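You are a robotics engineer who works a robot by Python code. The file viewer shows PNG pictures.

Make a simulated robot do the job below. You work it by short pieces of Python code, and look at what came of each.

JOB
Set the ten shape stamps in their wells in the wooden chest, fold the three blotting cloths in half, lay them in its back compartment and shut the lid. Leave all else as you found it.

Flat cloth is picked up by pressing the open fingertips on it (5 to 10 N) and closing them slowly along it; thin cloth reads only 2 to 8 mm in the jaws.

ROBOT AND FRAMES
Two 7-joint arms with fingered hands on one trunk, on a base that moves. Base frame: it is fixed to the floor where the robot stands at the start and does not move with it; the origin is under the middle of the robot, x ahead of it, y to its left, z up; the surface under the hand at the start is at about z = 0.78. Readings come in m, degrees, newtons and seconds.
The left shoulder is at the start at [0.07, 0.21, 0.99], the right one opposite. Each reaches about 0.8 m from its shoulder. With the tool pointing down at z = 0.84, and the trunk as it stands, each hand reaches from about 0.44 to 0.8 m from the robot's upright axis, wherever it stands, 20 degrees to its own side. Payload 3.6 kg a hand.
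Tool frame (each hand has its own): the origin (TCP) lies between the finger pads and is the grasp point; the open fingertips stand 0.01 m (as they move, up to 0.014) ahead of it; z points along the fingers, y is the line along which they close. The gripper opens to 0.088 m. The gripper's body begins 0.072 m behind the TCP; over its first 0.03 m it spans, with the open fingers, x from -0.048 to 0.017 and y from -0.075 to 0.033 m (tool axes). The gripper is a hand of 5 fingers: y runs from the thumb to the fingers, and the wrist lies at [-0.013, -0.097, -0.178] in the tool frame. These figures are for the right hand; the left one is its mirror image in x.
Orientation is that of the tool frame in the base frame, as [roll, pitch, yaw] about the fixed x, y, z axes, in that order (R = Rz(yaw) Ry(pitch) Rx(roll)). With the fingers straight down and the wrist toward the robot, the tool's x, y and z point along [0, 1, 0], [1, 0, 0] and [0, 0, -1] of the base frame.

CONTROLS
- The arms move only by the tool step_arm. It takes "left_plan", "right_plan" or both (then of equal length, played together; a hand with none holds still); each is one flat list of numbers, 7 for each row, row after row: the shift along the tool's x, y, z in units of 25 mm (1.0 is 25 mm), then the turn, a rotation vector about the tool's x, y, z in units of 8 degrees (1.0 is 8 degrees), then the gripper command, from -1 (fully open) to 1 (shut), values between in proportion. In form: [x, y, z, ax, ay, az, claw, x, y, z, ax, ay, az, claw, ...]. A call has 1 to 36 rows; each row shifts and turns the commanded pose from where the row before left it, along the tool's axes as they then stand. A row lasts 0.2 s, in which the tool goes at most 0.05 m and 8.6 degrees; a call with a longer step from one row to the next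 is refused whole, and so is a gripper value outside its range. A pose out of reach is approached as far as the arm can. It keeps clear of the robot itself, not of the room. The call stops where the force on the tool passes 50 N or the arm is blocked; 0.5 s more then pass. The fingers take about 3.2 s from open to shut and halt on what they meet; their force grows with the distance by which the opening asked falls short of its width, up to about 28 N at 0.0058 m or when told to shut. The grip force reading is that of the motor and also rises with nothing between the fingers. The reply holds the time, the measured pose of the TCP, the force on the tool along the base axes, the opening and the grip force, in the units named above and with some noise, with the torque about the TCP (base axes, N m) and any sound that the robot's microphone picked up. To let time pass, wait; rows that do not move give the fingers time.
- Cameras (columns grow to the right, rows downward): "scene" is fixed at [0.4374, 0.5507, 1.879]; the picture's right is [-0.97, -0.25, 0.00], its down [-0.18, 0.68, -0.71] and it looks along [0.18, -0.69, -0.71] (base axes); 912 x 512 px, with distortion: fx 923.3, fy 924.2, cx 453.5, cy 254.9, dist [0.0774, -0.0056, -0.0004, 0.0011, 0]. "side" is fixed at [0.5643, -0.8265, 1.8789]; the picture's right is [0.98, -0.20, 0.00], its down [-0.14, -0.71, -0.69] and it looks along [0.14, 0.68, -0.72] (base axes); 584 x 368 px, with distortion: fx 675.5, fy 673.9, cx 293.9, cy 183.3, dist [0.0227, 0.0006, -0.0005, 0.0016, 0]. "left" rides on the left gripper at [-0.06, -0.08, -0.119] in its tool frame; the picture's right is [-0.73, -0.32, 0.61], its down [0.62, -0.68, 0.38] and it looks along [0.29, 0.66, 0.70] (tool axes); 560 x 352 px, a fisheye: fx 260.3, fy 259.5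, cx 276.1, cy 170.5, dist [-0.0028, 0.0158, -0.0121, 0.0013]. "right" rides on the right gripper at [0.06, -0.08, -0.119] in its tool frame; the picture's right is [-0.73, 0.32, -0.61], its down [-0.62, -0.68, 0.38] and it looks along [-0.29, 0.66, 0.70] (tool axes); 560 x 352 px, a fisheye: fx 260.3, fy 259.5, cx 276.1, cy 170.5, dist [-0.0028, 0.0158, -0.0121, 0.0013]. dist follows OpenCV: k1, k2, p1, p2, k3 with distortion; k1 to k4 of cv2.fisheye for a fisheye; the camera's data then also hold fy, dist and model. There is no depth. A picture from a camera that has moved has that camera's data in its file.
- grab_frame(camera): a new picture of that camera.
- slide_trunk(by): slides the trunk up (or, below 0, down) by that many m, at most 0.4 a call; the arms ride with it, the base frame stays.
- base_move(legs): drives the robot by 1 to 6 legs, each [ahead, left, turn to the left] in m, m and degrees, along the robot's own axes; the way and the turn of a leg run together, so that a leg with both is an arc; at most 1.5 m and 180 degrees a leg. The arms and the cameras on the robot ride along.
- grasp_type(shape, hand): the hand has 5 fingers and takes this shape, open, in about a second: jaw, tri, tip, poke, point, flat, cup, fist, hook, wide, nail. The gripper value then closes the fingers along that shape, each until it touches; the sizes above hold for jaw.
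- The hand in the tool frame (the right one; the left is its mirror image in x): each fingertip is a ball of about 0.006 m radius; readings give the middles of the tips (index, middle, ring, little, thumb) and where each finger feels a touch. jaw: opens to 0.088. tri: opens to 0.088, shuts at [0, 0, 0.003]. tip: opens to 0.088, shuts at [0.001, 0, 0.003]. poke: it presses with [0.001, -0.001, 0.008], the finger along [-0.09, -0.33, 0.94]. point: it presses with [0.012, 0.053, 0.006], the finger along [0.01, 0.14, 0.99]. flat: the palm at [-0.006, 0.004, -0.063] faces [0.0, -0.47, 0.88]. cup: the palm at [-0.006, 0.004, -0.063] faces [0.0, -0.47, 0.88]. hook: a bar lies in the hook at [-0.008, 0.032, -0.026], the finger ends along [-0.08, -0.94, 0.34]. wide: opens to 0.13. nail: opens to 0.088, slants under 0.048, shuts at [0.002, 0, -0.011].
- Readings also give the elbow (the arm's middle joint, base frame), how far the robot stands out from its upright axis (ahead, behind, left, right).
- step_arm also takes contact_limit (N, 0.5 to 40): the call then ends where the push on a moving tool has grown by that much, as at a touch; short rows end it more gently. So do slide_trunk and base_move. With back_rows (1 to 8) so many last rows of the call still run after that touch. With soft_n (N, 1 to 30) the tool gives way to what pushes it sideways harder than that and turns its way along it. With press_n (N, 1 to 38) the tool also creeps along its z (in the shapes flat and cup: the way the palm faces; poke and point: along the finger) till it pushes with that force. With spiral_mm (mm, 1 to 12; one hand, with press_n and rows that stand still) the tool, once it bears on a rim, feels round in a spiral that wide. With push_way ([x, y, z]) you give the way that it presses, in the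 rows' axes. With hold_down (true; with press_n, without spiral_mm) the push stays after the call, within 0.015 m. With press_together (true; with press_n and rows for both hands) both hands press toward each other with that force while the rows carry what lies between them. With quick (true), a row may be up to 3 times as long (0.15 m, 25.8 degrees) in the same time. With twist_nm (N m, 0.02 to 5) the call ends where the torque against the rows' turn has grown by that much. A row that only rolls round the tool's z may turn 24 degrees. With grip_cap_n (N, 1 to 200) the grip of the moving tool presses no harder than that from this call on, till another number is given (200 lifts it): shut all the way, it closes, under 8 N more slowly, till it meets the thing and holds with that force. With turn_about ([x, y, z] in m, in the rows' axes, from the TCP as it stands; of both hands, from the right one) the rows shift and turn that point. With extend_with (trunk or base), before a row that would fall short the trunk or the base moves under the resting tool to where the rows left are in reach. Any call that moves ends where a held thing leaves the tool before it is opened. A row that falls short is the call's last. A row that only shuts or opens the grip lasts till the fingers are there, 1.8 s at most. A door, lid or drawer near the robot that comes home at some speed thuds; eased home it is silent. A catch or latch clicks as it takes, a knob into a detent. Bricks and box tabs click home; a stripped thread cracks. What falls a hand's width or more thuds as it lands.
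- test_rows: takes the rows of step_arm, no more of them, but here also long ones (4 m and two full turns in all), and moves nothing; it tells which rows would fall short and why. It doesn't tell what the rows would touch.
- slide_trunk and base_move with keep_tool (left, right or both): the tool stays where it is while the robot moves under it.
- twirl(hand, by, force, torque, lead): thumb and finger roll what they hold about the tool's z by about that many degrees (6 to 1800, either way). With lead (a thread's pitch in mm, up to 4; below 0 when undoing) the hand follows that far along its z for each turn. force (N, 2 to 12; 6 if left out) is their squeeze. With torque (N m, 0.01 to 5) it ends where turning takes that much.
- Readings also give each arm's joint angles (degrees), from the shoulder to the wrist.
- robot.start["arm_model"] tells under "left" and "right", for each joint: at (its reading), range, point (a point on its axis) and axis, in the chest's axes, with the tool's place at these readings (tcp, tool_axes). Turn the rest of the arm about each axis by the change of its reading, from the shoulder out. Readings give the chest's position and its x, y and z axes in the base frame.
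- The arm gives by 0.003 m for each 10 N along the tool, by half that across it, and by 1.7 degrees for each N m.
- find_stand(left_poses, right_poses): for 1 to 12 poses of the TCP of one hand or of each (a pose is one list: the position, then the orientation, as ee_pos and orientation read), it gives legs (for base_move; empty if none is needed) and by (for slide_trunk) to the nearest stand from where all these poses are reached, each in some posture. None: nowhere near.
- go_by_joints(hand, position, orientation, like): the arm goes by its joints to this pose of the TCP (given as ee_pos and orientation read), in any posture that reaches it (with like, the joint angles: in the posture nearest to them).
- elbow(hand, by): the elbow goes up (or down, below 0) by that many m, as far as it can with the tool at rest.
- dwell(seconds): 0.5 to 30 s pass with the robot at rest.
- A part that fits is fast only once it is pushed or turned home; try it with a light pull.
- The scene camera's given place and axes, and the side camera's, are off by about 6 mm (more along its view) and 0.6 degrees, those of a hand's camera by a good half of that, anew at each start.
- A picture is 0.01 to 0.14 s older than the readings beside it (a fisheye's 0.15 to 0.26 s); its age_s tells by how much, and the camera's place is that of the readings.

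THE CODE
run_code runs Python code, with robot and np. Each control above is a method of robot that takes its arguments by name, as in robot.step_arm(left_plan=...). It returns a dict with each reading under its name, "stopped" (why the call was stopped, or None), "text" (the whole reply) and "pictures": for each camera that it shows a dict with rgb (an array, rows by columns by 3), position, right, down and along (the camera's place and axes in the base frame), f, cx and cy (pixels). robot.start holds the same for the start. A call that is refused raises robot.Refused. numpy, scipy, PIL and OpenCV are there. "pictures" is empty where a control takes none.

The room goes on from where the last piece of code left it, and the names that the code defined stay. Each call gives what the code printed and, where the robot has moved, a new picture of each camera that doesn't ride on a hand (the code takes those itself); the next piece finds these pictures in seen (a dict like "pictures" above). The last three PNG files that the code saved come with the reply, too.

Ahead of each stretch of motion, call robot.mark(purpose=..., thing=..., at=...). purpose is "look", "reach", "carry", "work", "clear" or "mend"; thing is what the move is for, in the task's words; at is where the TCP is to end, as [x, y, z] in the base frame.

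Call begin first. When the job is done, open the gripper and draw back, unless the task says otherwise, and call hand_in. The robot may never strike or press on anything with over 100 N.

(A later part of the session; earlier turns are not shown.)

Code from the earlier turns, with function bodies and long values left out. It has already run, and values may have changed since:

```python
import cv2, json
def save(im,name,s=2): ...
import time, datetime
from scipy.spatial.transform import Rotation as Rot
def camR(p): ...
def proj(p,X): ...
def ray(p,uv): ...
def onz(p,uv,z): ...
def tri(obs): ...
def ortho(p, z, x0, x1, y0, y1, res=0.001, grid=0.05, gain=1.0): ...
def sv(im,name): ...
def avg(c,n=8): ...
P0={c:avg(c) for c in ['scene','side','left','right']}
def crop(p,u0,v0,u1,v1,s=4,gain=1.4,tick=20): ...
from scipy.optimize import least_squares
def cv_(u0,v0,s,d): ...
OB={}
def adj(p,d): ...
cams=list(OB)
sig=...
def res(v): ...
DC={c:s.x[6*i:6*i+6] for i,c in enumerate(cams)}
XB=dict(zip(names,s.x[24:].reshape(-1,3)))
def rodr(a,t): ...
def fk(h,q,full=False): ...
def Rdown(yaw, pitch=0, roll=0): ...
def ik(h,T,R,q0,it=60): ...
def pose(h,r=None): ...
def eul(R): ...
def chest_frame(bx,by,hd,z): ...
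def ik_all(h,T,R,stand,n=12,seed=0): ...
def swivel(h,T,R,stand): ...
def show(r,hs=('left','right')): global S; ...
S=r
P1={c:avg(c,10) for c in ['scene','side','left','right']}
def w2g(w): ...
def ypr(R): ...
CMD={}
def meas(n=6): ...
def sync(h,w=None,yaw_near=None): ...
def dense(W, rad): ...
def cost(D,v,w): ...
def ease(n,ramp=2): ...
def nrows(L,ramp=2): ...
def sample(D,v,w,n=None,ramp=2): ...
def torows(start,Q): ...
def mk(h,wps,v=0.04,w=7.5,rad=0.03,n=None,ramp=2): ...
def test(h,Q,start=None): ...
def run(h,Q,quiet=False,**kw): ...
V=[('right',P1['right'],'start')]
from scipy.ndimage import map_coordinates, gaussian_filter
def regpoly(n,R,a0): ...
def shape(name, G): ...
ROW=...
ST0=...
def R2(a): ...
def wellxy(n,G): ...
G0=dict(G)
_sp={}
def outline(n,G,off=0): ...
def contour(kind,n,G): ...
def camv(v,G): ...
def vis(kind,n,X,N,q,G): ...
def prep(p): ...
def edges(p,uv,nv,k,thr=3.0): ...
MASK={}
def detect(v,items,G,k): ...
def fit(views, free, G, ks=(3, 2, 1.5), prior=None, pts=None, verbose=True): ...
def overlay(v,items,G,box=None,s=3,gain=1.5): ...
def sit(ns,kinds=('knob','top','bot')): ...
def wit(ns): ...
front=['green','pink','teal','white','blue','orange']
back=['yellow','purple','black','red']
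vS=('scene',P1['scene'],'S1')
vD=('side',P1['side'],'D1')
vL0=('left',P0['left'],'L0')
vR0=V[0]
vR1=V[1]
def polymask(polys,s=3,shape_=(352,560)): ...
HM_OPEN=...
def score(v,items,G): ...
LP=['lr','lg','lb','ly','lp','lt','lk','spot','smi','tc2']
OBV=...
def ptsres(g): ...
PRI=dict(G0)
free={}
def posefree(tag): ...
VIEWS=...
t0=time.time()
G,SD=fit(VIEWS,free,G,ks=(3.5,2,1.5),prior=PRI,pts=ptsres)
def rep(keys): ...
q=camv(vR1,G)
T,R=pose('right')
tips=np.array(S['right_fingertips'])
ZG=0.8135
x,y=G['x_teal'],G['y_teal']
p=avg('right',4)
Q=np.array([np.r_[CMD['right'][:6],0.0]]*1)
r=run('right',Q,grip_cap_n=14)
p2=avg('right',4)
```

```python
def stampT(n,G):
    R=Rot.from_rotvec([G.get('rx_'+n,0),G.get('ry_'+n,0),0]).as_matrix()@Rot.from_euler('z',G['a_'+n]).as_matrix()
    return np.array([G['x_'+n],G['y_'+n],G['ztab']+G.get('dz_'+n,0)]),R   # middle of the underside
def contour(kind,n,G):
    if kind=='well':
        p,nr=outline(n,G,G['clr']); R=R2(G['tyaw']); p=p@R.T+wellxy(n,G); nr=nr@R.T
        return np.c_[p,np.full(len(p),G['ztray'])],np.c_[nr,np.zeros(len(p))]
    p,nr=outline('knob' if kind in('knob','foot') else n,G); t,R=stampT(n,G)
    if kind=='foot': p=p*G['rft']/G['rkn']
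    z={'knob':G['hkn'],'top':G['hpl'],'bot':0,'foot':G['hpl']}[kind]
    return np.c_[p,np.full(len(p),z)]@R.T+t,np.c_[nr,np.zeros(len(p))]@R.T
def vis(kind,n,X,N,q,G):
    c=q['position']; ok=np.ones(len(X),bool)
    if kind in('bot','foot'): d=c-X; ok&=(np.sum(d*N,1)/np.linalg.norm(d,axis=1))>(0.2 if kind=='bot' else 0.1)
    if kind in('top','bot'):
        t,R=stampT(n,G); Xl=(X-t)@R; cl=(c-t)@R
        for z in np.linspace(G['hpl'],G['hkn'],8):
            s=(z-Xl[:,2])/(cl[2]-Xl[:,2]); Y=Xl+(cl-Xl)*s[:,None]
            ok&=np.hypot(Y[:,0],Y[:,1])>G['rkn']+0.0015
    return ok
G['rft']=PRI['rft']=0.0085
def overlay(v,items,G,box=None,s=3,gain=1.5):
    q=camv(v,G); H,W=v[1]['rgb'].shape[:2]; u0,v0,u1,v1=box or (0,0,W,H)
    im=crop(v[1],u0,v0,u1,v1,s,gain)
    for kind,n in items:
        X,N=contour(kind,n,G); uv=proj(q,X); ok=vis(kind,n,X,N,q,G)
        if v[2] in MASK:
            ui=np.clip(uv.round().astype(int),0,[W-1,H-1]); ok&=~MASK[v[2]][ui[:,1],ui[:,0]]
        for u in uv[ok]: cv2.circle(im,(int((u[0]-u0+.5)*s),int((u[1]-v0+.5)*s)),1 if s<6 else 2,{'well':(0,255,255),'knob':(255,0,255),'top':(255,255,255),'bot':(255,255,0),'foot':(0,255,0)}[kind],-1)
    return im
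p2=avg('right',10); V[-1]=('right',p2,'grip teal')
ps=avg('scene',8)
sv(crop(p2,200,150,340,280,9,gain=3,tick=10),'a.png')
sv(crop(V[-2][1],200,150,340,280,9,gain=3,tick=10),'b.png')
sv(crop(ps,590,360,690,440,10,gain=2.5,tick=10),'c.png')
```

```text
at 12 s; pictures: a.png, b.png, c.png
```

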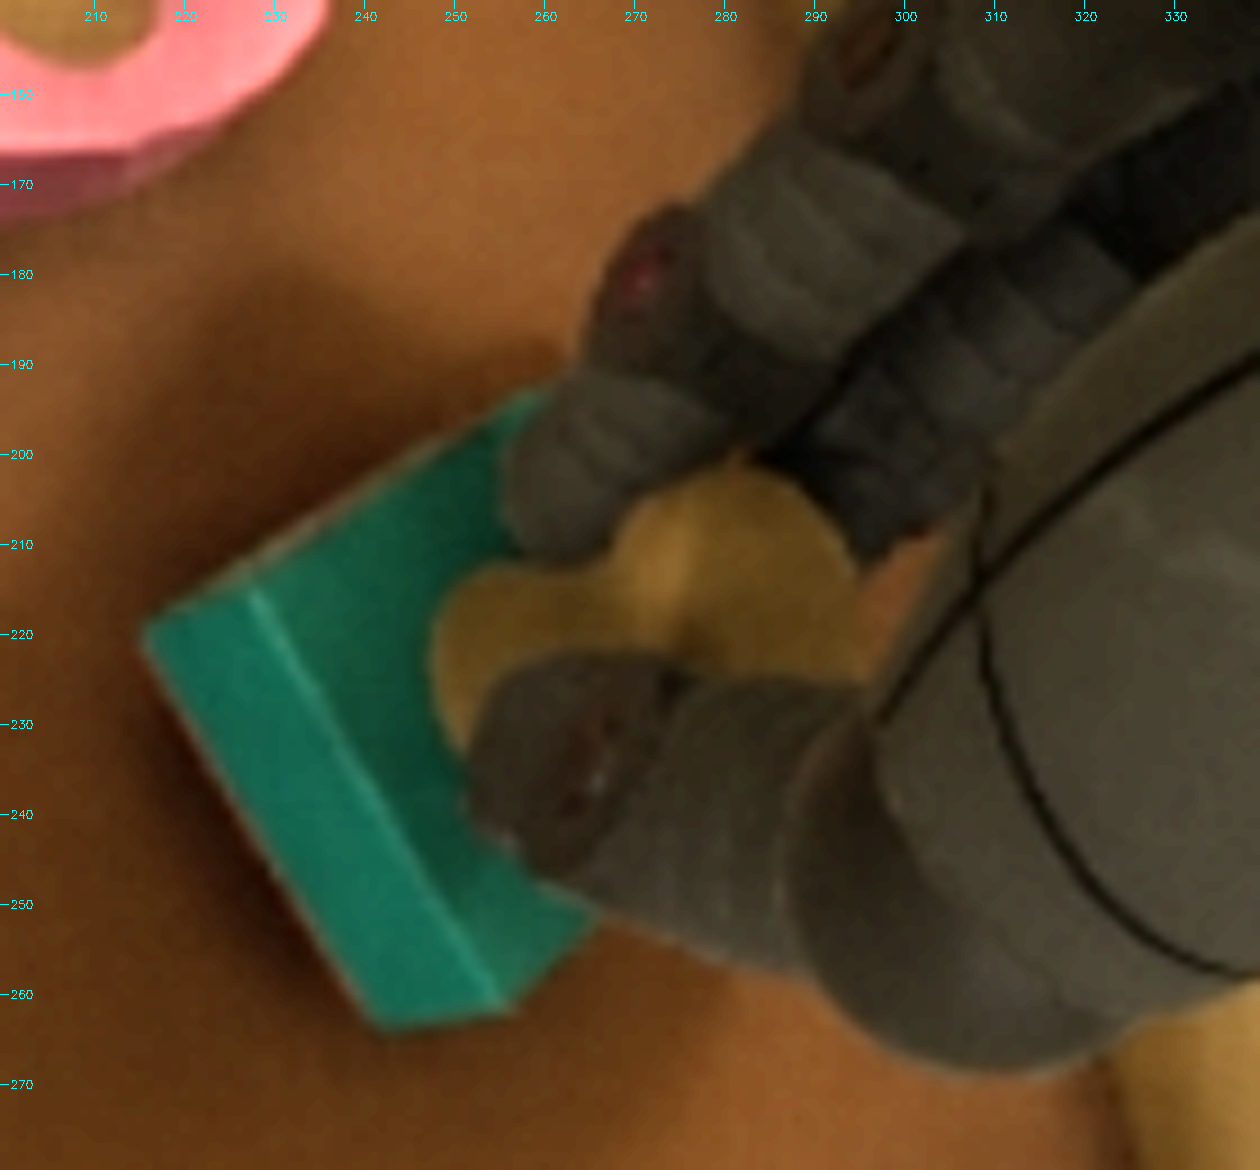

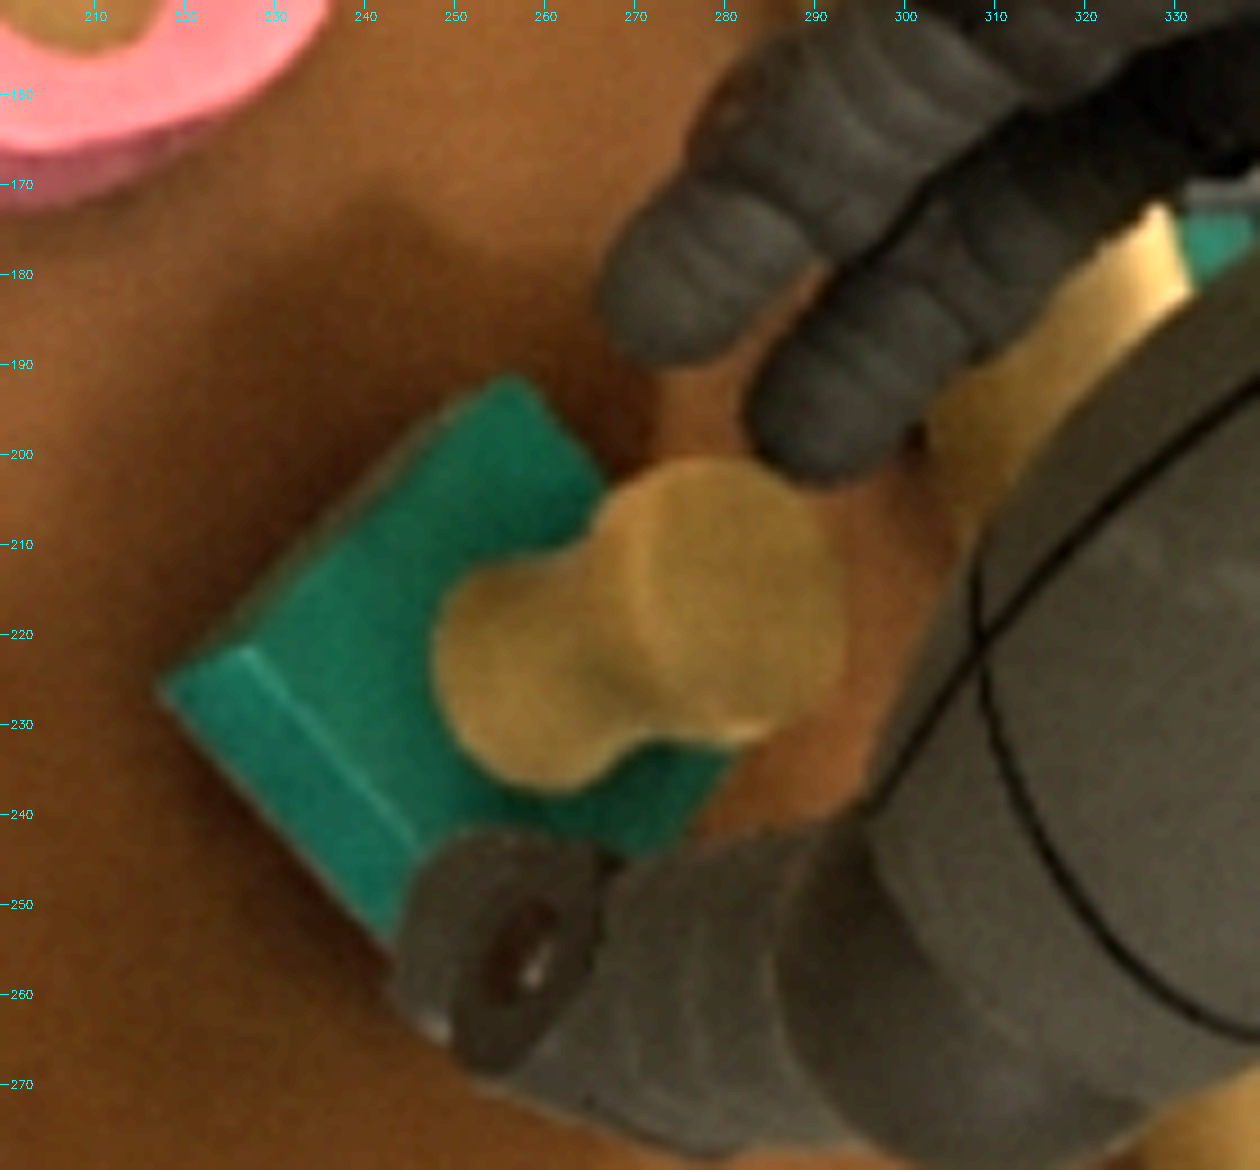

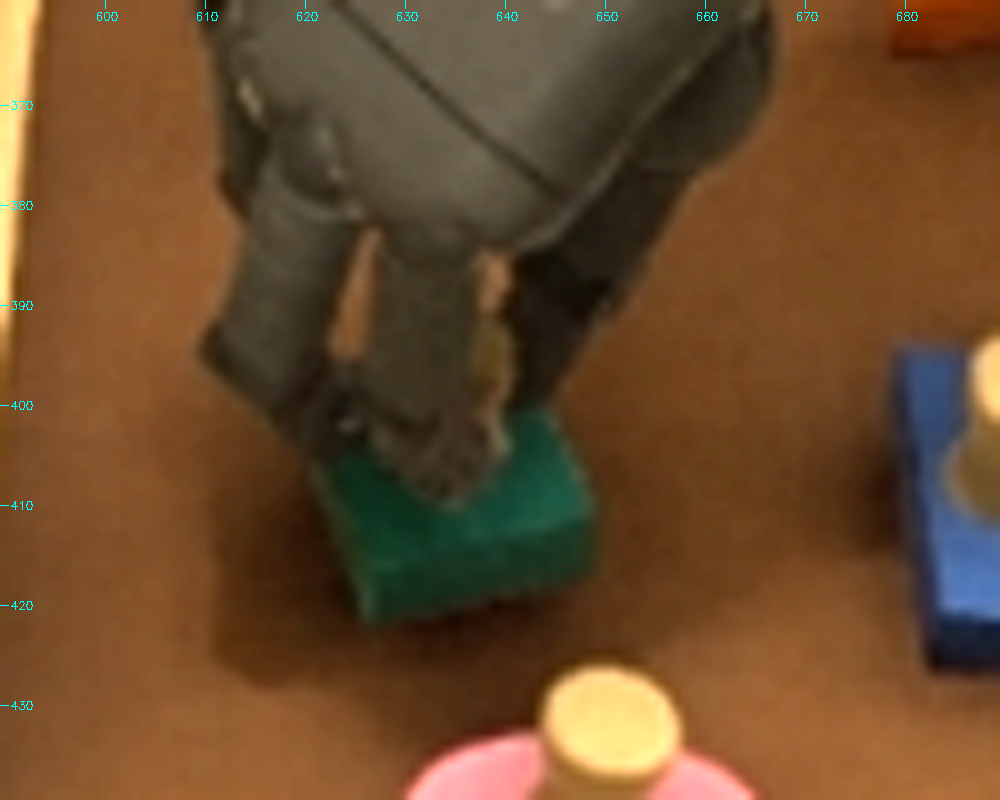

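```python
def polymask2(polys,u0,v0,s,shape_=(352,560)):
    m=np.zeros(shape_,np.uint8)
    for p in polys: cv2.fillPoly(m,[(np.array(p)/s+[u0,v0]).round().astype(np.int32)],1)
    return m>0
HM_BODY=polymask([[(900,420),(1080,320),(1680,380),(1680,1056),(1300,1056),(1150,760),(940,850),(860,800),(880,700),(915,610),(900,520)]])
HM_SHUT=HM_BODY|polymask2([[(485,470),(510,400),(565,350),(590,220),(700,160),(800,0),(1260,0),(1260,1100),(950,1090),(780,990),(520,900),(450,820),(455,700),(520,635),(680,635),(870,665),(880,570),(760,455),(690,455),(600,570),(510,570)]],200,150,9)
MASK['grip teal']=HM_SHUT
MASK['pre teal']=HM_BODY|polymask2([[(585,300),(680,80),(760,0),(1260,0),(1260,1170),(700,1170),(380,1040),(390,850),(470,810),(660,830),(860,790),(940,520),(800,500),(720,400),(620,385)]],200,150,9)
free.update(posefree('pre teal')); free.update(posefree('grip teal')); free['rft']=0.002
VIEWS+=[(V[2],sit(front[:5],('knob','top','bot','foot'))+wit(['red','purple','black'])),(V[3],sit(['green','pink','white','blue'],('knob','top','bot','foot'))+wit(['red','purple','black']))]
G,SD=fit(VIEWS,free,G,ks=(3,2,1.5),prior=PRI,pts=ptsres)
rep([k for k in free if k.startswith('right') or '|' in k or k in('ztab','ztray','tx','ty','tyaw','x_teal','y_teal','hpl','hkn','rft','clr')])
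def fit_held(n,views,G,a0s=(-15,0,15),init=None,tilt=0.15,verbose=True):
    best=None
    fr={'x_'+n:0.004,'y_'+n:0.004,'dz_'+n:0.003,'a_'+n:0.5,'rx_'+n:tilt,'ry_'+n:tilt}
    for da in a0s:
        g=dict(G); g.update(init or {}); pr=dict(g); g['a_'+n]+=np.radians(da)
        g,sd=fit(views,fr,g,ks=(5,3,2,1.5),prior=pr,verbose=False)
        sc=0
        for v,it in views:
            for kind,nn,idx,uv,nv in detect(v,it,g,1.5):
                e=np.sum((proj(camv(v,g),contour(kind,nn,g)[0][idx])-uv)*nv,1); sc+=np.exp(-e*e/0.5).sum()
        if best is None or sc>best[0]: best=(sc,g,sd)
    sc,g,sd=best
    if verbose: print(n,'score %.1f'%sc,', '.join('%s %.2f±%.2f'%((k,np.degrees(g[k]),np.degrees(sd[k])) if k[0] in 'ar' else (k,g[k]*1000,sd[k]*1000)) for k in fr))
    return g
vs=('scene',ps,'Sg'); MASK['Sg']=polymask2([[(180,0),(800,0),(780,180),(560,420),(500,490),(440,520),(310,480),(190,360)]],590,360,10,(512,912))
g=fit_held('teal',[(V[3],sit(['teal'],('knob','top','bot','foot'))),(vs,sit(['teal'],('top','bot')))],G)
sv(np.hstack([overlay(V[3],sit(['teal','pink'],('knob','top','bot','foot')),g,(200,150,310,280),7,2.5),overlay(vs,sit(['teal'],('top','bot')),g,(600,370,670,440),13,2.5)]),'a.png')
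```

```text
n 3813 rms 0.359
right0 -0.38±0.95, right1 1.68±0.89, right2 3.00±1.06, right3 -0.06±0.09, right4 0.20±0.08, right5 -0.05±0.09, clr 1.45±0.06, hpl 12.71±0.13, hkn 35.90±0.16, ztab 786.61±1.45, ztray 798.68±1.45, tx 524.09±0.73, ty -238.19±0.81, tyaw 3.84±0.12, x_teal 391.63±0.67, y_teal -264.41±0.75, start|0 -0.01±0.39, start|1 0.19±0.38, start|2 -0.18±0.37, start|3 0.04±0.06, start|4 0.00±0.06, start|5 0.02±0.05, hover teal|0 -0.00±0.26, hover teal|1 0.42±0.25, hover teal|2 -0.29±0.24, hover teal|3 -0.01±0.05, hover teal|4 0.01±0.05, hover teal|5 -0.04±0.05, pre teal|0 -0.21±0.26, pre teal|1 -0.43±0.25, pre teal|2 0.47±0.24, pre teal|3 -0.03±0.05, pre teal|4 0.01±0.06, pre teal|5 0.02±0.05, grip teal|0 0.20±0.26, grip teal|1 -0.12±0.25, grip teal|2 0.12±0.24, grip teal|3 -0.02±0.05, grip teal|4 0.01±0.06, grip teal|5 -0.00±0.05, rft 8.22±0.09
teal score 59.2 x_teal 386.43±0.33, y_teal -265.74±0.30, dz_teal 1.96±0.38, a_teal 24.94±0.73, rx_teal -3.25±0.83, ry_teal 13.00±0.88
at 12 s; pictures: a.png
```

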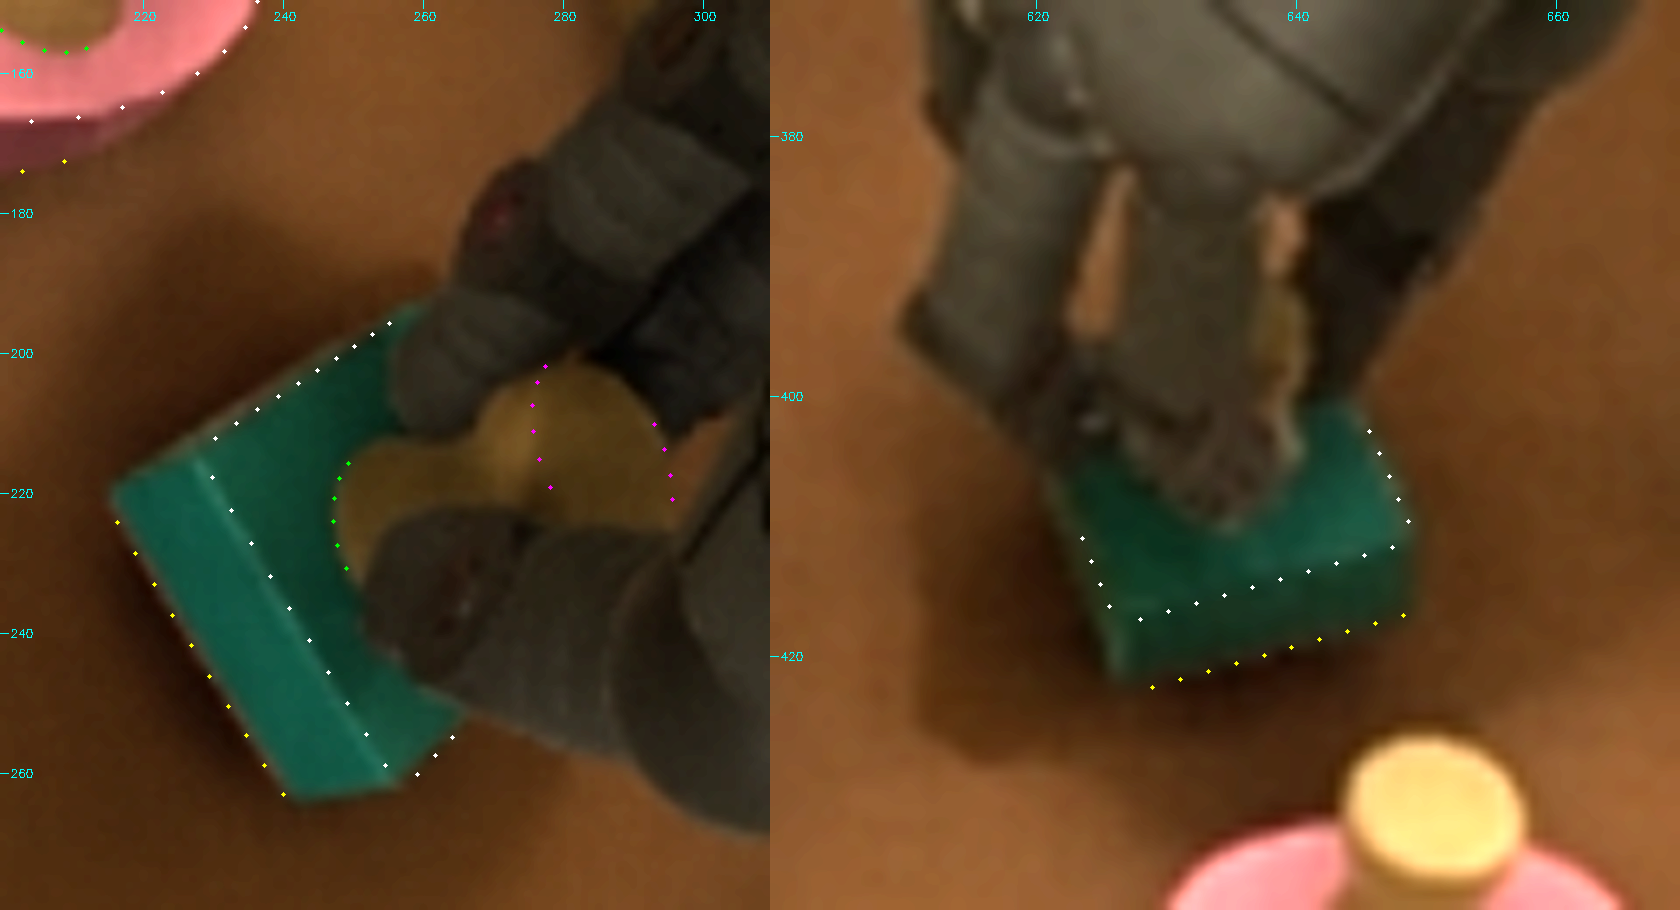

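```python
MS={'left':[],'right':[]}
def addmount(h,p):
    T,R=pose(h); MS[h].append((R.T@(p['position']-T),camR(p)@R))
def mount(h):
    return np.mean([m[0] for m in MS[h]],0),Rot.from_matrix([m[1] for m in MS[h]]).mean().as_matrix()
MS['right']+=[(np.array([0.0597,-0.0795,-0.1196]),camR(dict(right=[-0.7263,0.3221,-0.6073],down=[-0.6232,-0.6812,0.3841],along=[-0.29,0.6574,0.6955]))),
              (np.array([0.0597,-0.0797,-0.1197]),camR(dict(right=[-0.7256,0.3218,-0.6082],down=[-0.6234,-0.6816,0.3831],along=[-0.2913,0.6572,0.6952])))]
addmount('right',p2)
def tool_of(v,G):
    # true tool pose in a view: told camera pose + this view's own correction
    h,p,tag=v; q=adj(p,np.array([G.get('%s|%d'%(tag,i),0) for i in range(6)])); m,MR=mount(h)
    R=camR(q).T@MR; return q['position']-R@m,R
def inhand(n,v,g):
    T,R=tool_of(v,g); t,Rs=stampT(n,g); return R.T@(t-T),R.T@Rs
SYM=dict(red=1,green=120,blue=180,yellow=60,purple=180,orange=360,pink=180,teal=90,white=360,black=72)
def place_pose(n,H,zb,yaw_near,G):
    best=None
    for k in range(int(360/SYM[n])):
        Rs=Rot.from_euler('z',G['tyaw']+np.radians(k*SYM[n])).as_matrix(); R=Rs@H[1].T
        d=abs((np.degrees(np.arctan2(R[1,1],R[0,1]))-yaw_near+180)%360-180)
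        if best is None or d<best[0]: best=(d,R)
    R=best[1]; T=np.r_[wellxy(n,G),zb]-R@H[0]; a=ypr(R); a[0]+=360*np.round((yaw_near-a[0])/360)
    return np.r_[T,a]
def setstamp(n,H,T,R,G):
    t=T+R@H[0]; Rs=R@H[1]; ax=np.cross([0,0,1.],Rs[:,2]); s=np.linalg.norm(ax); rv=ax/(s+1e-12)*np.arcsin(s)
    Rz=Rot.from_rotvec(rv).as_matrix().T@Rs
    return {'x_'+n:t[0],'y_'+n:t[1],'dz_'+n:t[2]-G['ztab'],'rx_'+n:rv[0],'ry_'+n:rv[1],'a_'+n:np.arctan2(Rz[1,0],Rz[0,0])}
H=inhand('teal',V[3],g); print(H[0],H[1][:,2])
tp=place_pose('teal',H,G['ztray']+0.007,25,G); print(tp)
c=CMD['right']
Q=mk('right',[np.r_[c[:2],0.865,c[3:6],0],np.r_[tp[:2],0.865,tp[3:],0],np.r_[tp,0]],v=0.03,rad=0.025)
print(test('right',Q))
robot.mark(purpose='carry',thing='teal square stamp',at=[float(x) for x in tp[:3]-[0,0,0.014]])
r=run('right',Q)
print(r['right_fingertips'],r.get('right_touch'))
p=avg('right',8); addmount('right',p); v=('right',p,'well teal'); V.append(v); MASK[v[2]]=HM_SHUT
ps=avg('scene',8); vs=('scene',ps,'Sw')
g=dict(G); g.update(setstamp('teal',H,*tool_of(v,G),G))
sv(overlay(v,sit(['teal'],('knob','top','bot','foot'))+wit(ROW)+sit(['green','pink','white']),g,None,3,2),'a.png')
sv(overlay(vs,sit(['teal'],('top','bot'))+wit(ROW),g,(480,330,640,480),7,2),'b.png')
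```

```text
[ 0.0018 -0.0053  0.0257] [-0.1393  0.1877 -0.9723]
[  0.4908  -0.2385   0.8319  28.1507 -10.9293  -8.0094]
right hand would fall short: row 5, 6, 7, 8 (row 5: joint 1, 5 at its end (1 is at the shoulder); short by 0.007 m and 2.0 degrees; another posture of the arm reaches the last pose; with extend_with the robot looks for a place from which the rows are in reach)
right fingertips at the last pose, as now bent (base frame): [[0.492, -0.229, 0.83], [0.5, -0.241, 0.832], [0.483, -0.257, 0.887], [0.486, -0.265, 0.894], [0.48, -0.243, 0.829]]
right t 13.4 [ 0.4516 -0.2478  0.8671] yaw 37.4 z-axis [ 0.142 -0.004 -0.99 ] F [-0.1, 0.0, -0.3] w 0.0059 ff 9.9 q [-66.1, 114.4, 28.1, 122.2, -163.6, 19.8, -111.4] elb [0.207, -0.484, 1.222]
  err mm [-39.2  -9.3  35.2] deg [0.04 5.36 8.13] rows 8
   ['right hand out of reach, approached as far as the arm can: row 5 (row 5: joint 1, 5 at its end (1 is at the shoulder); short by 0.007 m and 2.0 degrees)', "right joints allow a turn about the tool's z of: [0.0, -60.0]"]
[[0.0068, 0.0048, 0.0025], [-0.0061, 0.0068, 0.0029], [-0.0216, -0.0039, -0.0547], [-0.031, -0.0048, -0.0592], [-0.0002, -0.0116, 0.0017]] [[0.0038, 0.0029, 0.0022], [-0.0058, 0.0036, 0.0024], None, None, [-0.0013, -0.0089, 0.0018]]
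at 13 s; pictures: scene, side, a.png, b.png
```

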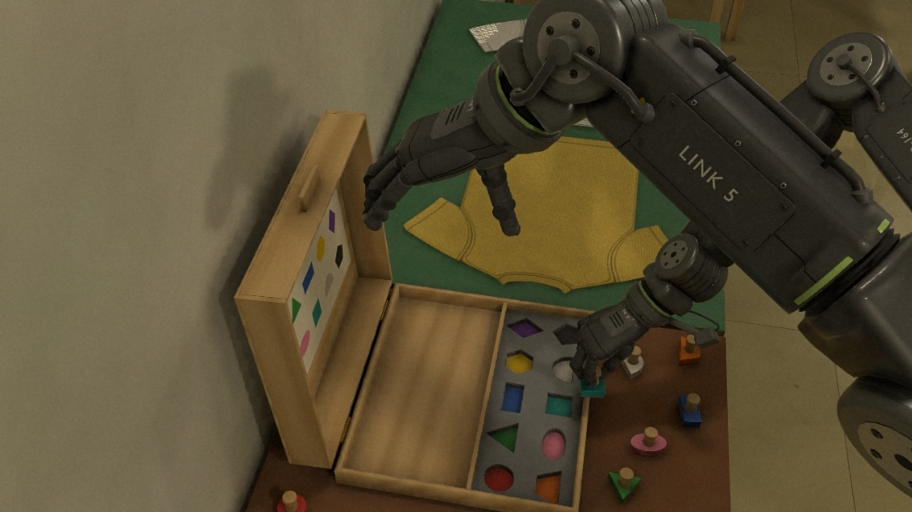

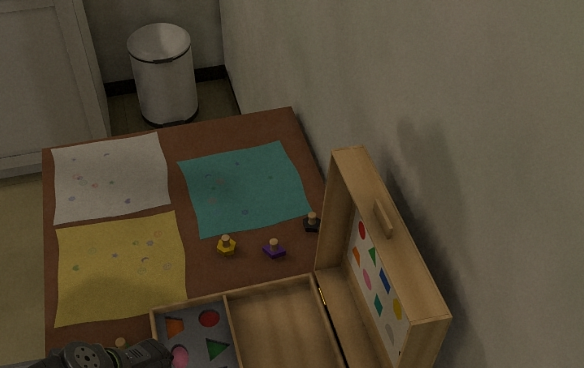

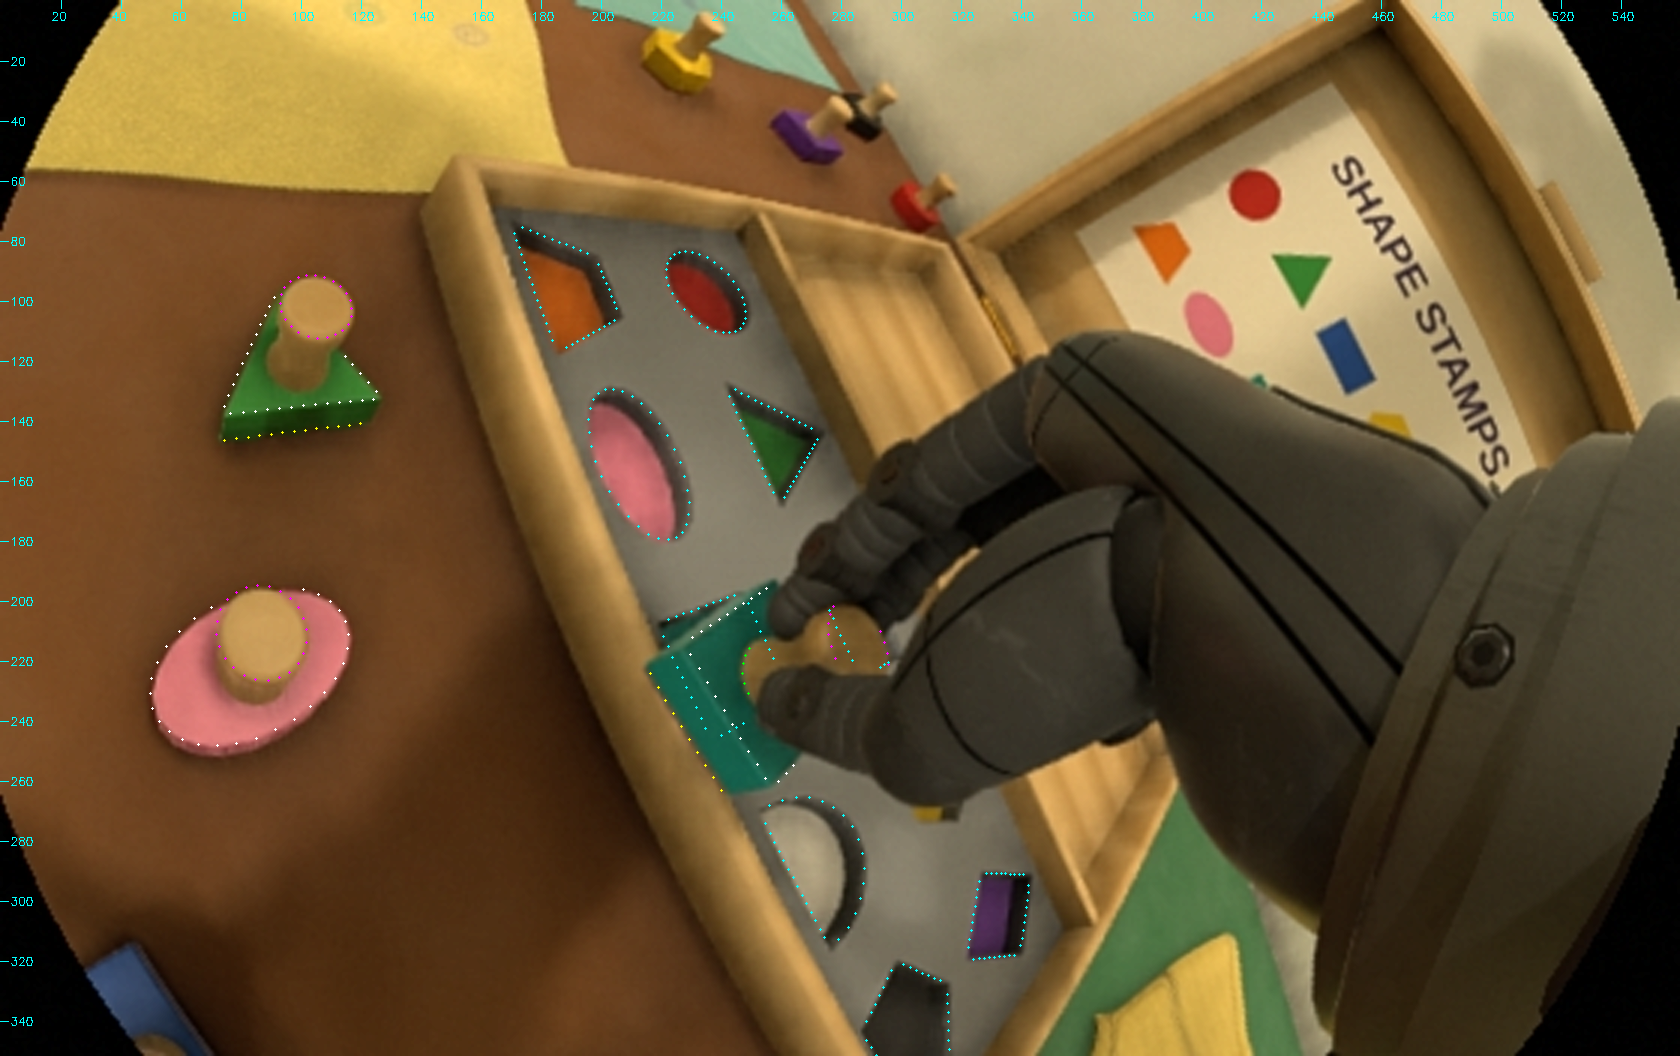

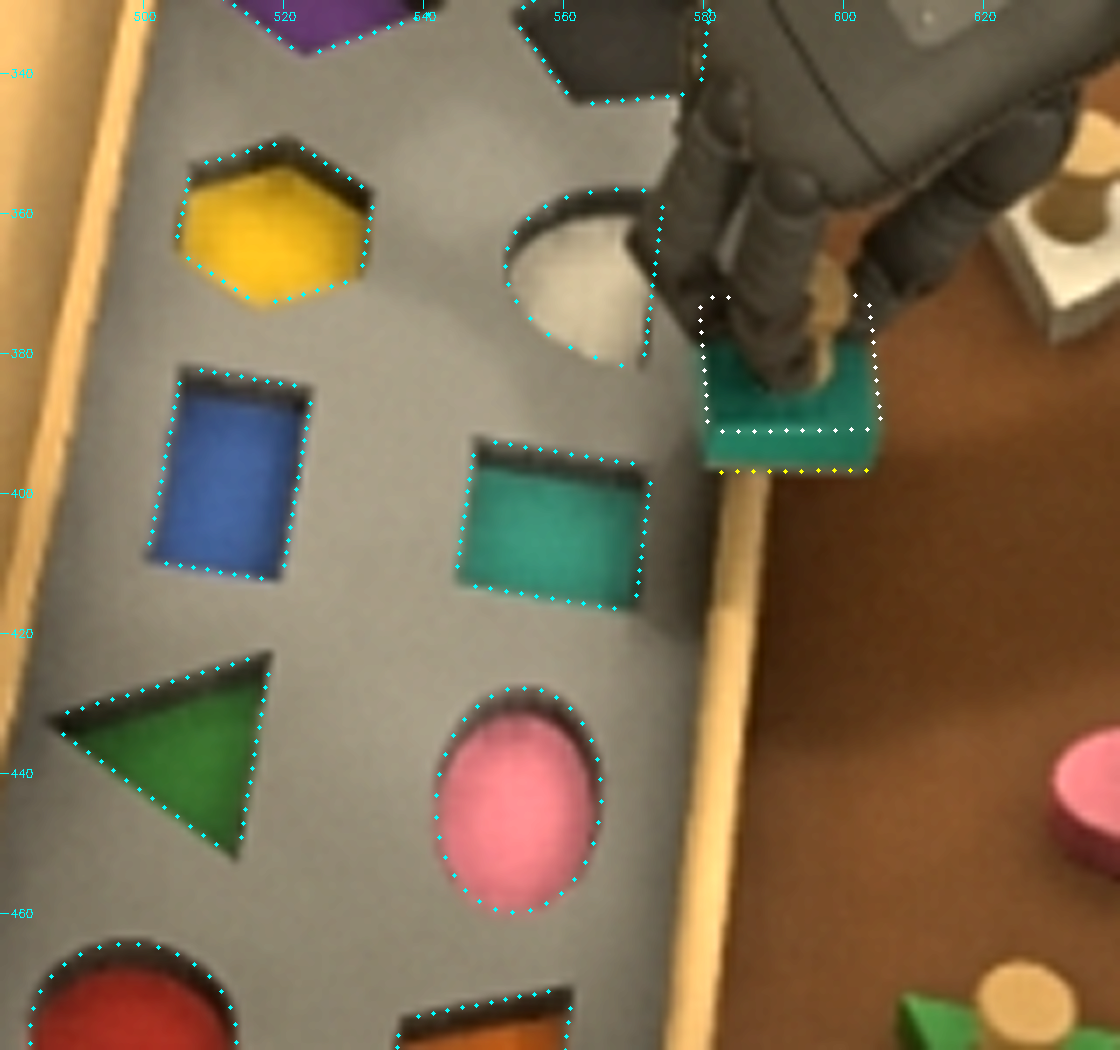

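```python
def chest(r=None):
    r=r or S
    return np.array(r['chest position']),np.array(r['chest axes']).T
def ik_sw(h,T,R,ph,stand=None):
    # all joint solutions with the elbow at swivel ph (0 = up, 90 = outward, 180 = down), limits ignored
    c,Rc=chest() if stand is None else chest_frame(*stand)
    Tl=Rc.T@(np.array(T)-c); Rl=Rc.T@R; sg=1 if h=='left' else -1
    sh=np.array([0.0677,sg*0.2103,0]); W=Tl+Rl@np.array([sg*0.0126,-0.0969,-0.1779]); d=np.linalg.norm(W-sh); L1,L2=0.308,0.2927
    if d>0.598: return []
    u=(W-sh)/d; a=(L1**2-L2**2+d*d)/(2*d); r=np.sqrt(L1**2-a*a)
    e1=np.array([0,0,1.])-u*u[2]; e1/=np.linalg.norm(e1); e2=np.cross(e1,u)*sg
    E=sh+a*u+r*(np.cos(np.radians(ph))*e1+np.sin(np.radians(ph))*e2)
    def f(q):
        t,rr,pts,_=fk(h,q,True); return np.r_[t-Tl,0.2*Rot.from_matrix(rr@Rl.T).as_rotvec(),0.1*(pts[3]-E)]
    for q0 in ([10,60,0,90,0,-30,0],[10,60,0,90,90,30,-90],[60,30,-60,60,-90,30,90]):
        s=least_squares(f,q0,method='lm')
        if np.linalg.norm(s.fun)<2e-3 and s.x[3]>0: break
    else: return []
    q=(s.x+180)%360-180; q2=q.copy(); q2[4]+=180; q2[5]*=-1; q2[6]+=180; q2=(q2+180)%360-180
    return sorted([q,q2],key=lambda z:z[5])
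sync('right',0.0)
T,R=pose('right')
for ph in range(30,171,15):
    print(ph,[q.round().astype(int).tolist() for q in ik_sw('right',T,R,ph)])
print('well')
for ph in range(30,171,15):
    print(ph,[q.round().astype(int).tolist() for q in ik_sw('right',tp[:3],Rdown(*tp[3:]),ph)])
for nm,pt,yaws in [('s_orange',(0.321,-0.388),(-60,-45,-30,0,45,90,135)),('w_orange',(0.483,-0.109),(-45,0,45,90,120,135,150))]:
    for yaw in yaws:
        print(nm,yaw,[(ph,ik_sw('right',[pt[0],pt[1],0.815],Rdown(yaw),ph)[0].round().astype(int).tolist()) for ph in (70,100,130)])
```

```text
30 [[125, 43, -176, 122, -36, -24, 138], [125, 43, -176, 122, 144, 24, -42]]
45 [[122, 55, -165, 122, -11, -19, 104], [122, 55, -165, 122, 169, 19, -76]]
60 [[111, 67, -149, 122, 20, -20, 64], [111, 67, -149, 122, -160, 20, -116]]
75 [[81, 75, -112, 122, 40, -27, 34], [81, 75, -112, 122, -140, 27, -146]]
90 [[31, 74, -56, 122, 49, -36, 16], [31, 74, -56, 122, -131, 36, -164]]
105 [[8, 64, -26, 122, 52, -47, 4], [8, 64, -26, 122, -128, 47, -176]]
120 [[0, 52, -12, 122, 51, -57, -7], [0, 52, -12, 122, -129, 57, 173]]
135 [[-2, 39, -2, 122, 49, -68, -16], [-2, 39, -2, 122, -131, 68, 164]]
150 [[-2, 27, 5, 122, 45, -77, -26], [-2, 27, 5, 122, -135, 77, 154]]
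165 [[0, 14, 13, 122, 40, -86, -36], [0, 14, 13, 122, -140, 86, 144]]
well
30 [[-68, 142, 12, 115, -26, -37, 135], [-68, 142, 12, 115, 154, 37, -45]]
45 [[-74, 130, 25, 115, -16, -32, 114], [-74, 130, 25, 115, 164, 32, -66]]
60 [[94, 60, -137, 115, -2, -30, 89], [94, 60, -137, 115, 178, 30, -91]]
75 [[71, 67, -107, 115, 12, -31, 63], [71, 67, -107, 115, -168, 31, -117]]
90 [[39, 67, -70, 115, 24, -35, 41], [39, 67, -70, 115, -156, 35, -139]]
105 [[17, 60, -41, 115, 31, -41, 22], [17, 60, -41, 115, -149, 41, -158]]
120 [[6, 49, -23, 115, 34, -48, 6], [6, 49, -23, 115, -146, 48, -174]]
135 [[1, 37, -11, 115, 35, -55, -7], [1, 37, -11, 115, -145, 55, 173]]
150 [[-1, 25, -2, 115, 34, -63, -20], [-1, 25, -2, 115, -146, 63, 160]]
165 [[0, 13, 6, 115, 31, -69, -31], [0, 13, 6, 115, -149, 69, 149]]
s_orange -60 [(70, [51, 84, -97, 133, 20, -83, 130]), (100, [-27, 63, -7, 133, 11, -91, 103]), (130, [-27, 36, 7, 133, -1, -93, 75])]
s_orange -45 [(70, [-28, 85, -19, 134, 12, -73, 114]), (100, [-38, 59, 5, 134, 9, -78, 86]), (130, [-32, 32, 14, 134, 4, -81, 57])]
s_orange -30 [(70, [-65, 80, 19, 134, 9, -60, 98]), (100, [-46, 54, 14, 134, 13, -65, 67]), (130, [-35, 28, 20, 134, 13, -72, 38])]
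s_orange 0 [(70, [-78, 73, 36, 128, 22, -33, 57]), (100, [-50, 50, 25, 128, 39, -47, 20]), (130, [-35, 26, 30, 128, 41, -65, -5])]
s_orange 45 [(70, [-76, 76, 39, 114, 104, -29, -53]), (100, [-44, 55, 27, 114, 86, -55, -50]), (130, [-27, 33, 32, 114, 72, -80, -55])]
s_orange 90 [(70, [165, 94, 162, 100, 122, -57, -100]), (100, [-22, 63, 9, 100, 100, -79, -91]), (130, [-13, 42, 21, 100, 81, -103, -91])]
s_orange 135 [(70, [-113, 103, 80, 94, 115, -79, -128]), (100, [-173, 115, 159, 94, 95, -100, -122]), (130, [-178, 136, -175, 94, 74, -123, -124])]
w_orange -45 [(70, [85, 20, -122, 102, 50, -86, 141]), (100, [62, 27, -93, 102, 31, -102, 123]), (130, [37, 22, -63, 102, 6, -109, 99])]
w_orange 0 [(70, [86, 34, -124, 112, 28, -62, 106]), (100, [56, 41, -88, 112, 22, -73, 82]), (130, [28, 32, -53, 112, 11, -81, 57])]
w_orange 45 [(70, [84, 43, -121, 107, 43, -27, 48]), (100, [51, 47, -78, 107, 49, -46, 19]), (130, [25, 35, -41, 107, 44, -63, -1])]
w_orange 90 [(70, [83, 39, -116, 89, 124, -35, -66]), (100, [56, 42, -77, 89, 96, -55, -56]), (130, [35, 31, -42, 89, 75, -76, -58])]
w_orange 120 [(70, [-98, 149, 65, 74, 134, -58, -98]), (100, [61, 33, -79, 74, 106, -74, -88]), (130, [43, 25, -46, 74, 82, -92, -87])]
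w_orange 135 [(70, [-99, 154, 66, 68, 133, -69, -110]), (100, [-117, 152, 99, 68, 106, -83, -101]), (130, [-133, 159, 131, 68, 82, -100, -100])]
w_orange 150 [(70, [-100, 159, 66, 62, 131, -78, -121]), (100, [-115, 157, 98, 62, 105, -92, -114]), (130, [-130, 163, 129, 62, 79, -107, -114])]
at 13 s; pictures: none, as the robot has not moved
```

```python
def simj(h,q0,q1,n=13,pr=True):
    c,Rc=chest(); out=[]
    sgn=1 if h=='right' else -1
    hp=np.array([[0,0,0.03],[0.02,0,0.03],[-0.02,0,0.03],[0,0.02,0.03],[0,-0.02,0.03],[0.075*sgn,-0.095,-0.119],[-0.048*sgn,0.03,-0.05],[0,-0.05,-0.03],[0.02*sgn,0.03,-0.03]])
    for t in np.linspace(0,1,n):
        q=np.array(q0)*(1-t)+np.array(q1)*t; T,R,pts,_=fk(h,q,True); T=c+Rc@T; R=Rc@R
        X=T+hp@R.T; out.append(X[:,2].min())
        if pr: print('%.2f'%t,T.round(3),'zaxis',R[:,2].round(2),'low %.3f'%X[:,2].min(),'wrist',(c+Rc@pts[5]).round(2),'elb',(c+Rc@pts[3]).round(2))
    return min(out)
q0=S['right_joint angles']
for z in (0.87,0.92):
  for ph in (90,105,120):
    q1=ik_sw('right',[tp[0],tp[1],z],Rdown(*tp[3:]),ph)[0]
    print(z,ph,q1.round(),simj('right',q0,q1,pr=(z==0.87 and ph==105)))
```

```text
0.87 90 [ 45.  70. -70. 119.  30. -38.  39.] 0.8361951062566048
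0.00 [ 0.45  -0.247  0.868] zaxis [ 0.14 -0.   -0.99] low 0.836 wrist [ 0.36 -0.31  1.03] elb [ 0.21 -0.48  1.22]
0.08 [ 0.436 -0.249  0.883] zaxis [-0.03  0.3  -0.95] low 0.848 wrist [ 0.35 -0.34  1.04] elb [ 0.18 -0.5   1.23]
0.17 [ 0.437 -0.245  0.909] zaxis [-0.04  0.63 -0.78] low 0.873 wrist [ 0.35 -0.36  1.05] elb [ 0.16 -0.5   1.22]
0.25 [ 0.45  -0.245  0.943] zaxis [ 0.11  0.87 -0.48] low 0.913 wrist [ 0.34 -0.38  1.05] elb [ 0.14 -0.51  1.22]
0.33 [ 0.471 -0.256  0.979] zaxis [ 0.35  0.93 -0.12] low 0.930 wrist [ 0.33 -0.39  1.05] elb [ 0.12 -0.51  1.2 ]
0.42 [ 0.494 -0.282  1.009] zaxis [0.61 0.77 0.2 ] low 0.949 wrist [ 0.33 -0.39  1.05] elb [ 0.1  -0.52  1.19]
0.50 [ 0.513 -0.316  1.024] zaxis [0.81 0.44 0.39] low 0.973 wrist [ 0.33 -0.39  1.04] elb [ 0.09 -0.52  1.17]
0.58 [ 0.526 -0.35   1.02 ] zaxis [0.92 0.03 0.39] low 0.975 wrist [ 0.33 -0.39  1.04] elb [ 0.09 -0.52  1.14]
0.67 [ 0.532 -0.373  0.996] zaxis [ 0.93 -0.32  0.19] low 0.957 wrist [ 0.33 -0.38  1.03] elb [ 0.09 -0.51  1.12]
0.75 [ 0.531 -0.374  0.96 ] zaxis [ 0.85 -0.51 -0.14] low 0.932 wrist [ 0.34 -0.36  1.02] elb [ 0.09 -0.5   1.1 ]
0.83 [ 0.524 -0.35   0.921] zaxis [ 0.69 -0.51 -0.51] low 0.888 wrist [ 0.35 -0.34  1.02] elb [ 0.11 -0.5   1.08]
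0.92 [ 0.512 -0.303  0.888] zaxis [ 0.49 -0.32 -0.81] low 0.852 wrist [ 0.36 -0.32  1.02] elb [ 0.12 -0.49  1.06]
1.00 [ 0.491 -0.239  0.87 ] zaxis [ 0.23 -0.03 -0.97] low 0.837 wrist [ 0.37 -0.29  1.03] elb [ 0.14 -0.47  1.05]
0.87 105 [ 19.  62. -39. 119.  35. -45.  22.] 0.8361951062566048
0.87 120 [  8.  51. -21. 119.  37. -53.   8.] 0.8361951062566048
0.92 90 [ 54.  73. -73. 124.  38. -42.  36.] 0.8361951062566048
0.92 105 [ 24.  65. -37. 124.  42. -51.  22.] 0.8361951062566048
0.92 120 [ 12.  54. -19. 124.  42. -60.  10.] 0.8361951062566048
at 13 s; pictures: none, as the robot has not moved
```

```python
robot.mark(purpose='carry',thing='teal square stamp',at=[float(x) for x in tp[:3]-[0,0,0.014]])
q1=ik_sw('right',[tp[0],tp[1],0.87],Rdown(*tp[3:]),100)[0]
r=robot.go_by_joints(hand='right',position=[float(tp[0]),float(tp[1]),0.87],orientation=eul(Rdown(*tp[3:])),like=[float(x) for x in q1]); show(r,['right'])
print([l for l in r['text'].split('\n') if 'allow' in l], r.get('right_touch'))
CMD['right']=np.r_[tp[:2],0.87,tp[3:],0]
p=avg('right',8); addmount('right',p); v=('right',p,'over teal'); V.append(v); MASK[v[2]]=HM_SHUT
g=dict(G); g.update(setstamp('teal',H,*tool_of(v,G),G))
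sv(overlay(v,sit(['teal'],('knob','top','bot','foot'))+wit(ROW)+sit(['green','pink','white']),g,None,3,2),'a.png')
```

```text
Traceback (most recent call last):
  File "code20", line 4, in <module>
    r=robot.go_by_joints(hand='right',position=[float(tp[0]),float(tp[1]),0.87],orientation=eul(Rdown(*tp[3:])),like=[float(x) for x in q1]); show(r,['right'])
Refused: it found no way there; nothing moved
at 13 s; pictures: scene, side
```

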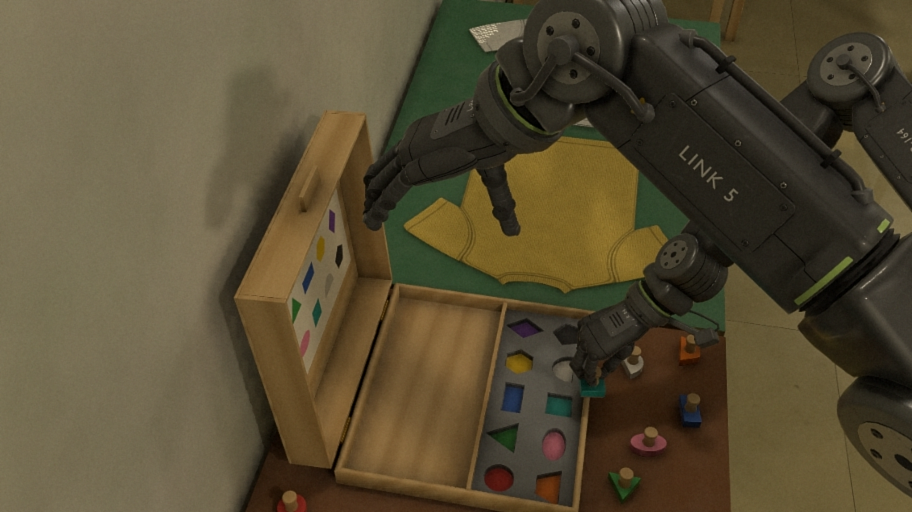

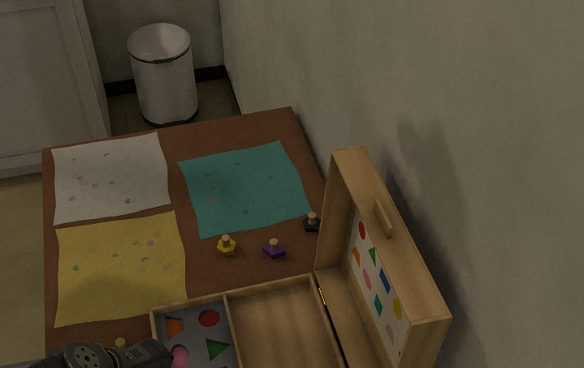

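```python
def dev(h,q0,q1):
    c,Rc=chest(); Ts=np.array([c+Rc@fk(h,np.array(q0)*(1-t)+np.array(q1)*t)[0] for t in np.linspace(0,1,21)])
    a,b=Ts[0],Ts[-1]; s=np.clip((Ts-a)@(b-a)/((b-a)@(b-a)),0,1); return np.linalg.norm(Ts-(a+s[:,None]*(b-a)),axis=1).max()
done=False
for z,ph in [(0.89,90),(0.92,90),(0.92,105),(0.95,90),(0.95,105)]:
    q1=ik_sw('right',[tp[0],tp[1],z],Rdown(*tp[3:]),ph)[0]
    print(z,ph,q1.round(),round(dev('right',q0,q1),3),round(simj('right',q0,q1,pr=False),3))
    try:
        r=robot.go_by_joints(hand='right',position=[float(tp[0]),float(tp[1]),z],orientation=eul(Rdown(*tp[3:])),like=[float(x) for x in q1]); done=True; break
    except robot.Refused as e: print('  ',e)
if done:
    show(r,['right']); print([l for l in r['text'].split('\n') if 'allow' in l], r.get('right_touch'))
    CMD['right']=np.r_[tp[:2],z,tp[3:],0]
    p=avg('right',8); addmount('right',p); v=('right',p,'over teal'); V.append(v); MASK[v[2]]=HM_SHUT
    g=dict(G); g.update(setstamp('teal',H,*tool_of(v,G),G))
    sv(overlay(v,sit(['teal'],('knob','top','bot','foot'))+wit(ROW)+sit(['green','pink','white']),g,None,3,2),'a.png')
```

```text
0.89 90 [ 48.  71. -71. 121.  33. -40.  38.] 0.157 0.836
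   it found no way there; nothing moved
0.92 90 [ 54.  73. -73. 124.  38. -42.  36.] 0.153 0.836
   it found no way there; nothing moved
0.92 105 [ 24.  65. -37. 124.  42. -51.  22.] 0.185 0.836
   it found no way there; nothing moved
0.95 90 [ 62.  75. -76. 126.  44. -45.  35.] 0.151 0.836
   it found no way there; nothing moved
0.95 105 [ 29.  67. -37. 126.  46. -54.  22.] 0.184 0.836
   it found no way there; nothing moved
at 13 s; pictures: scene, side
```

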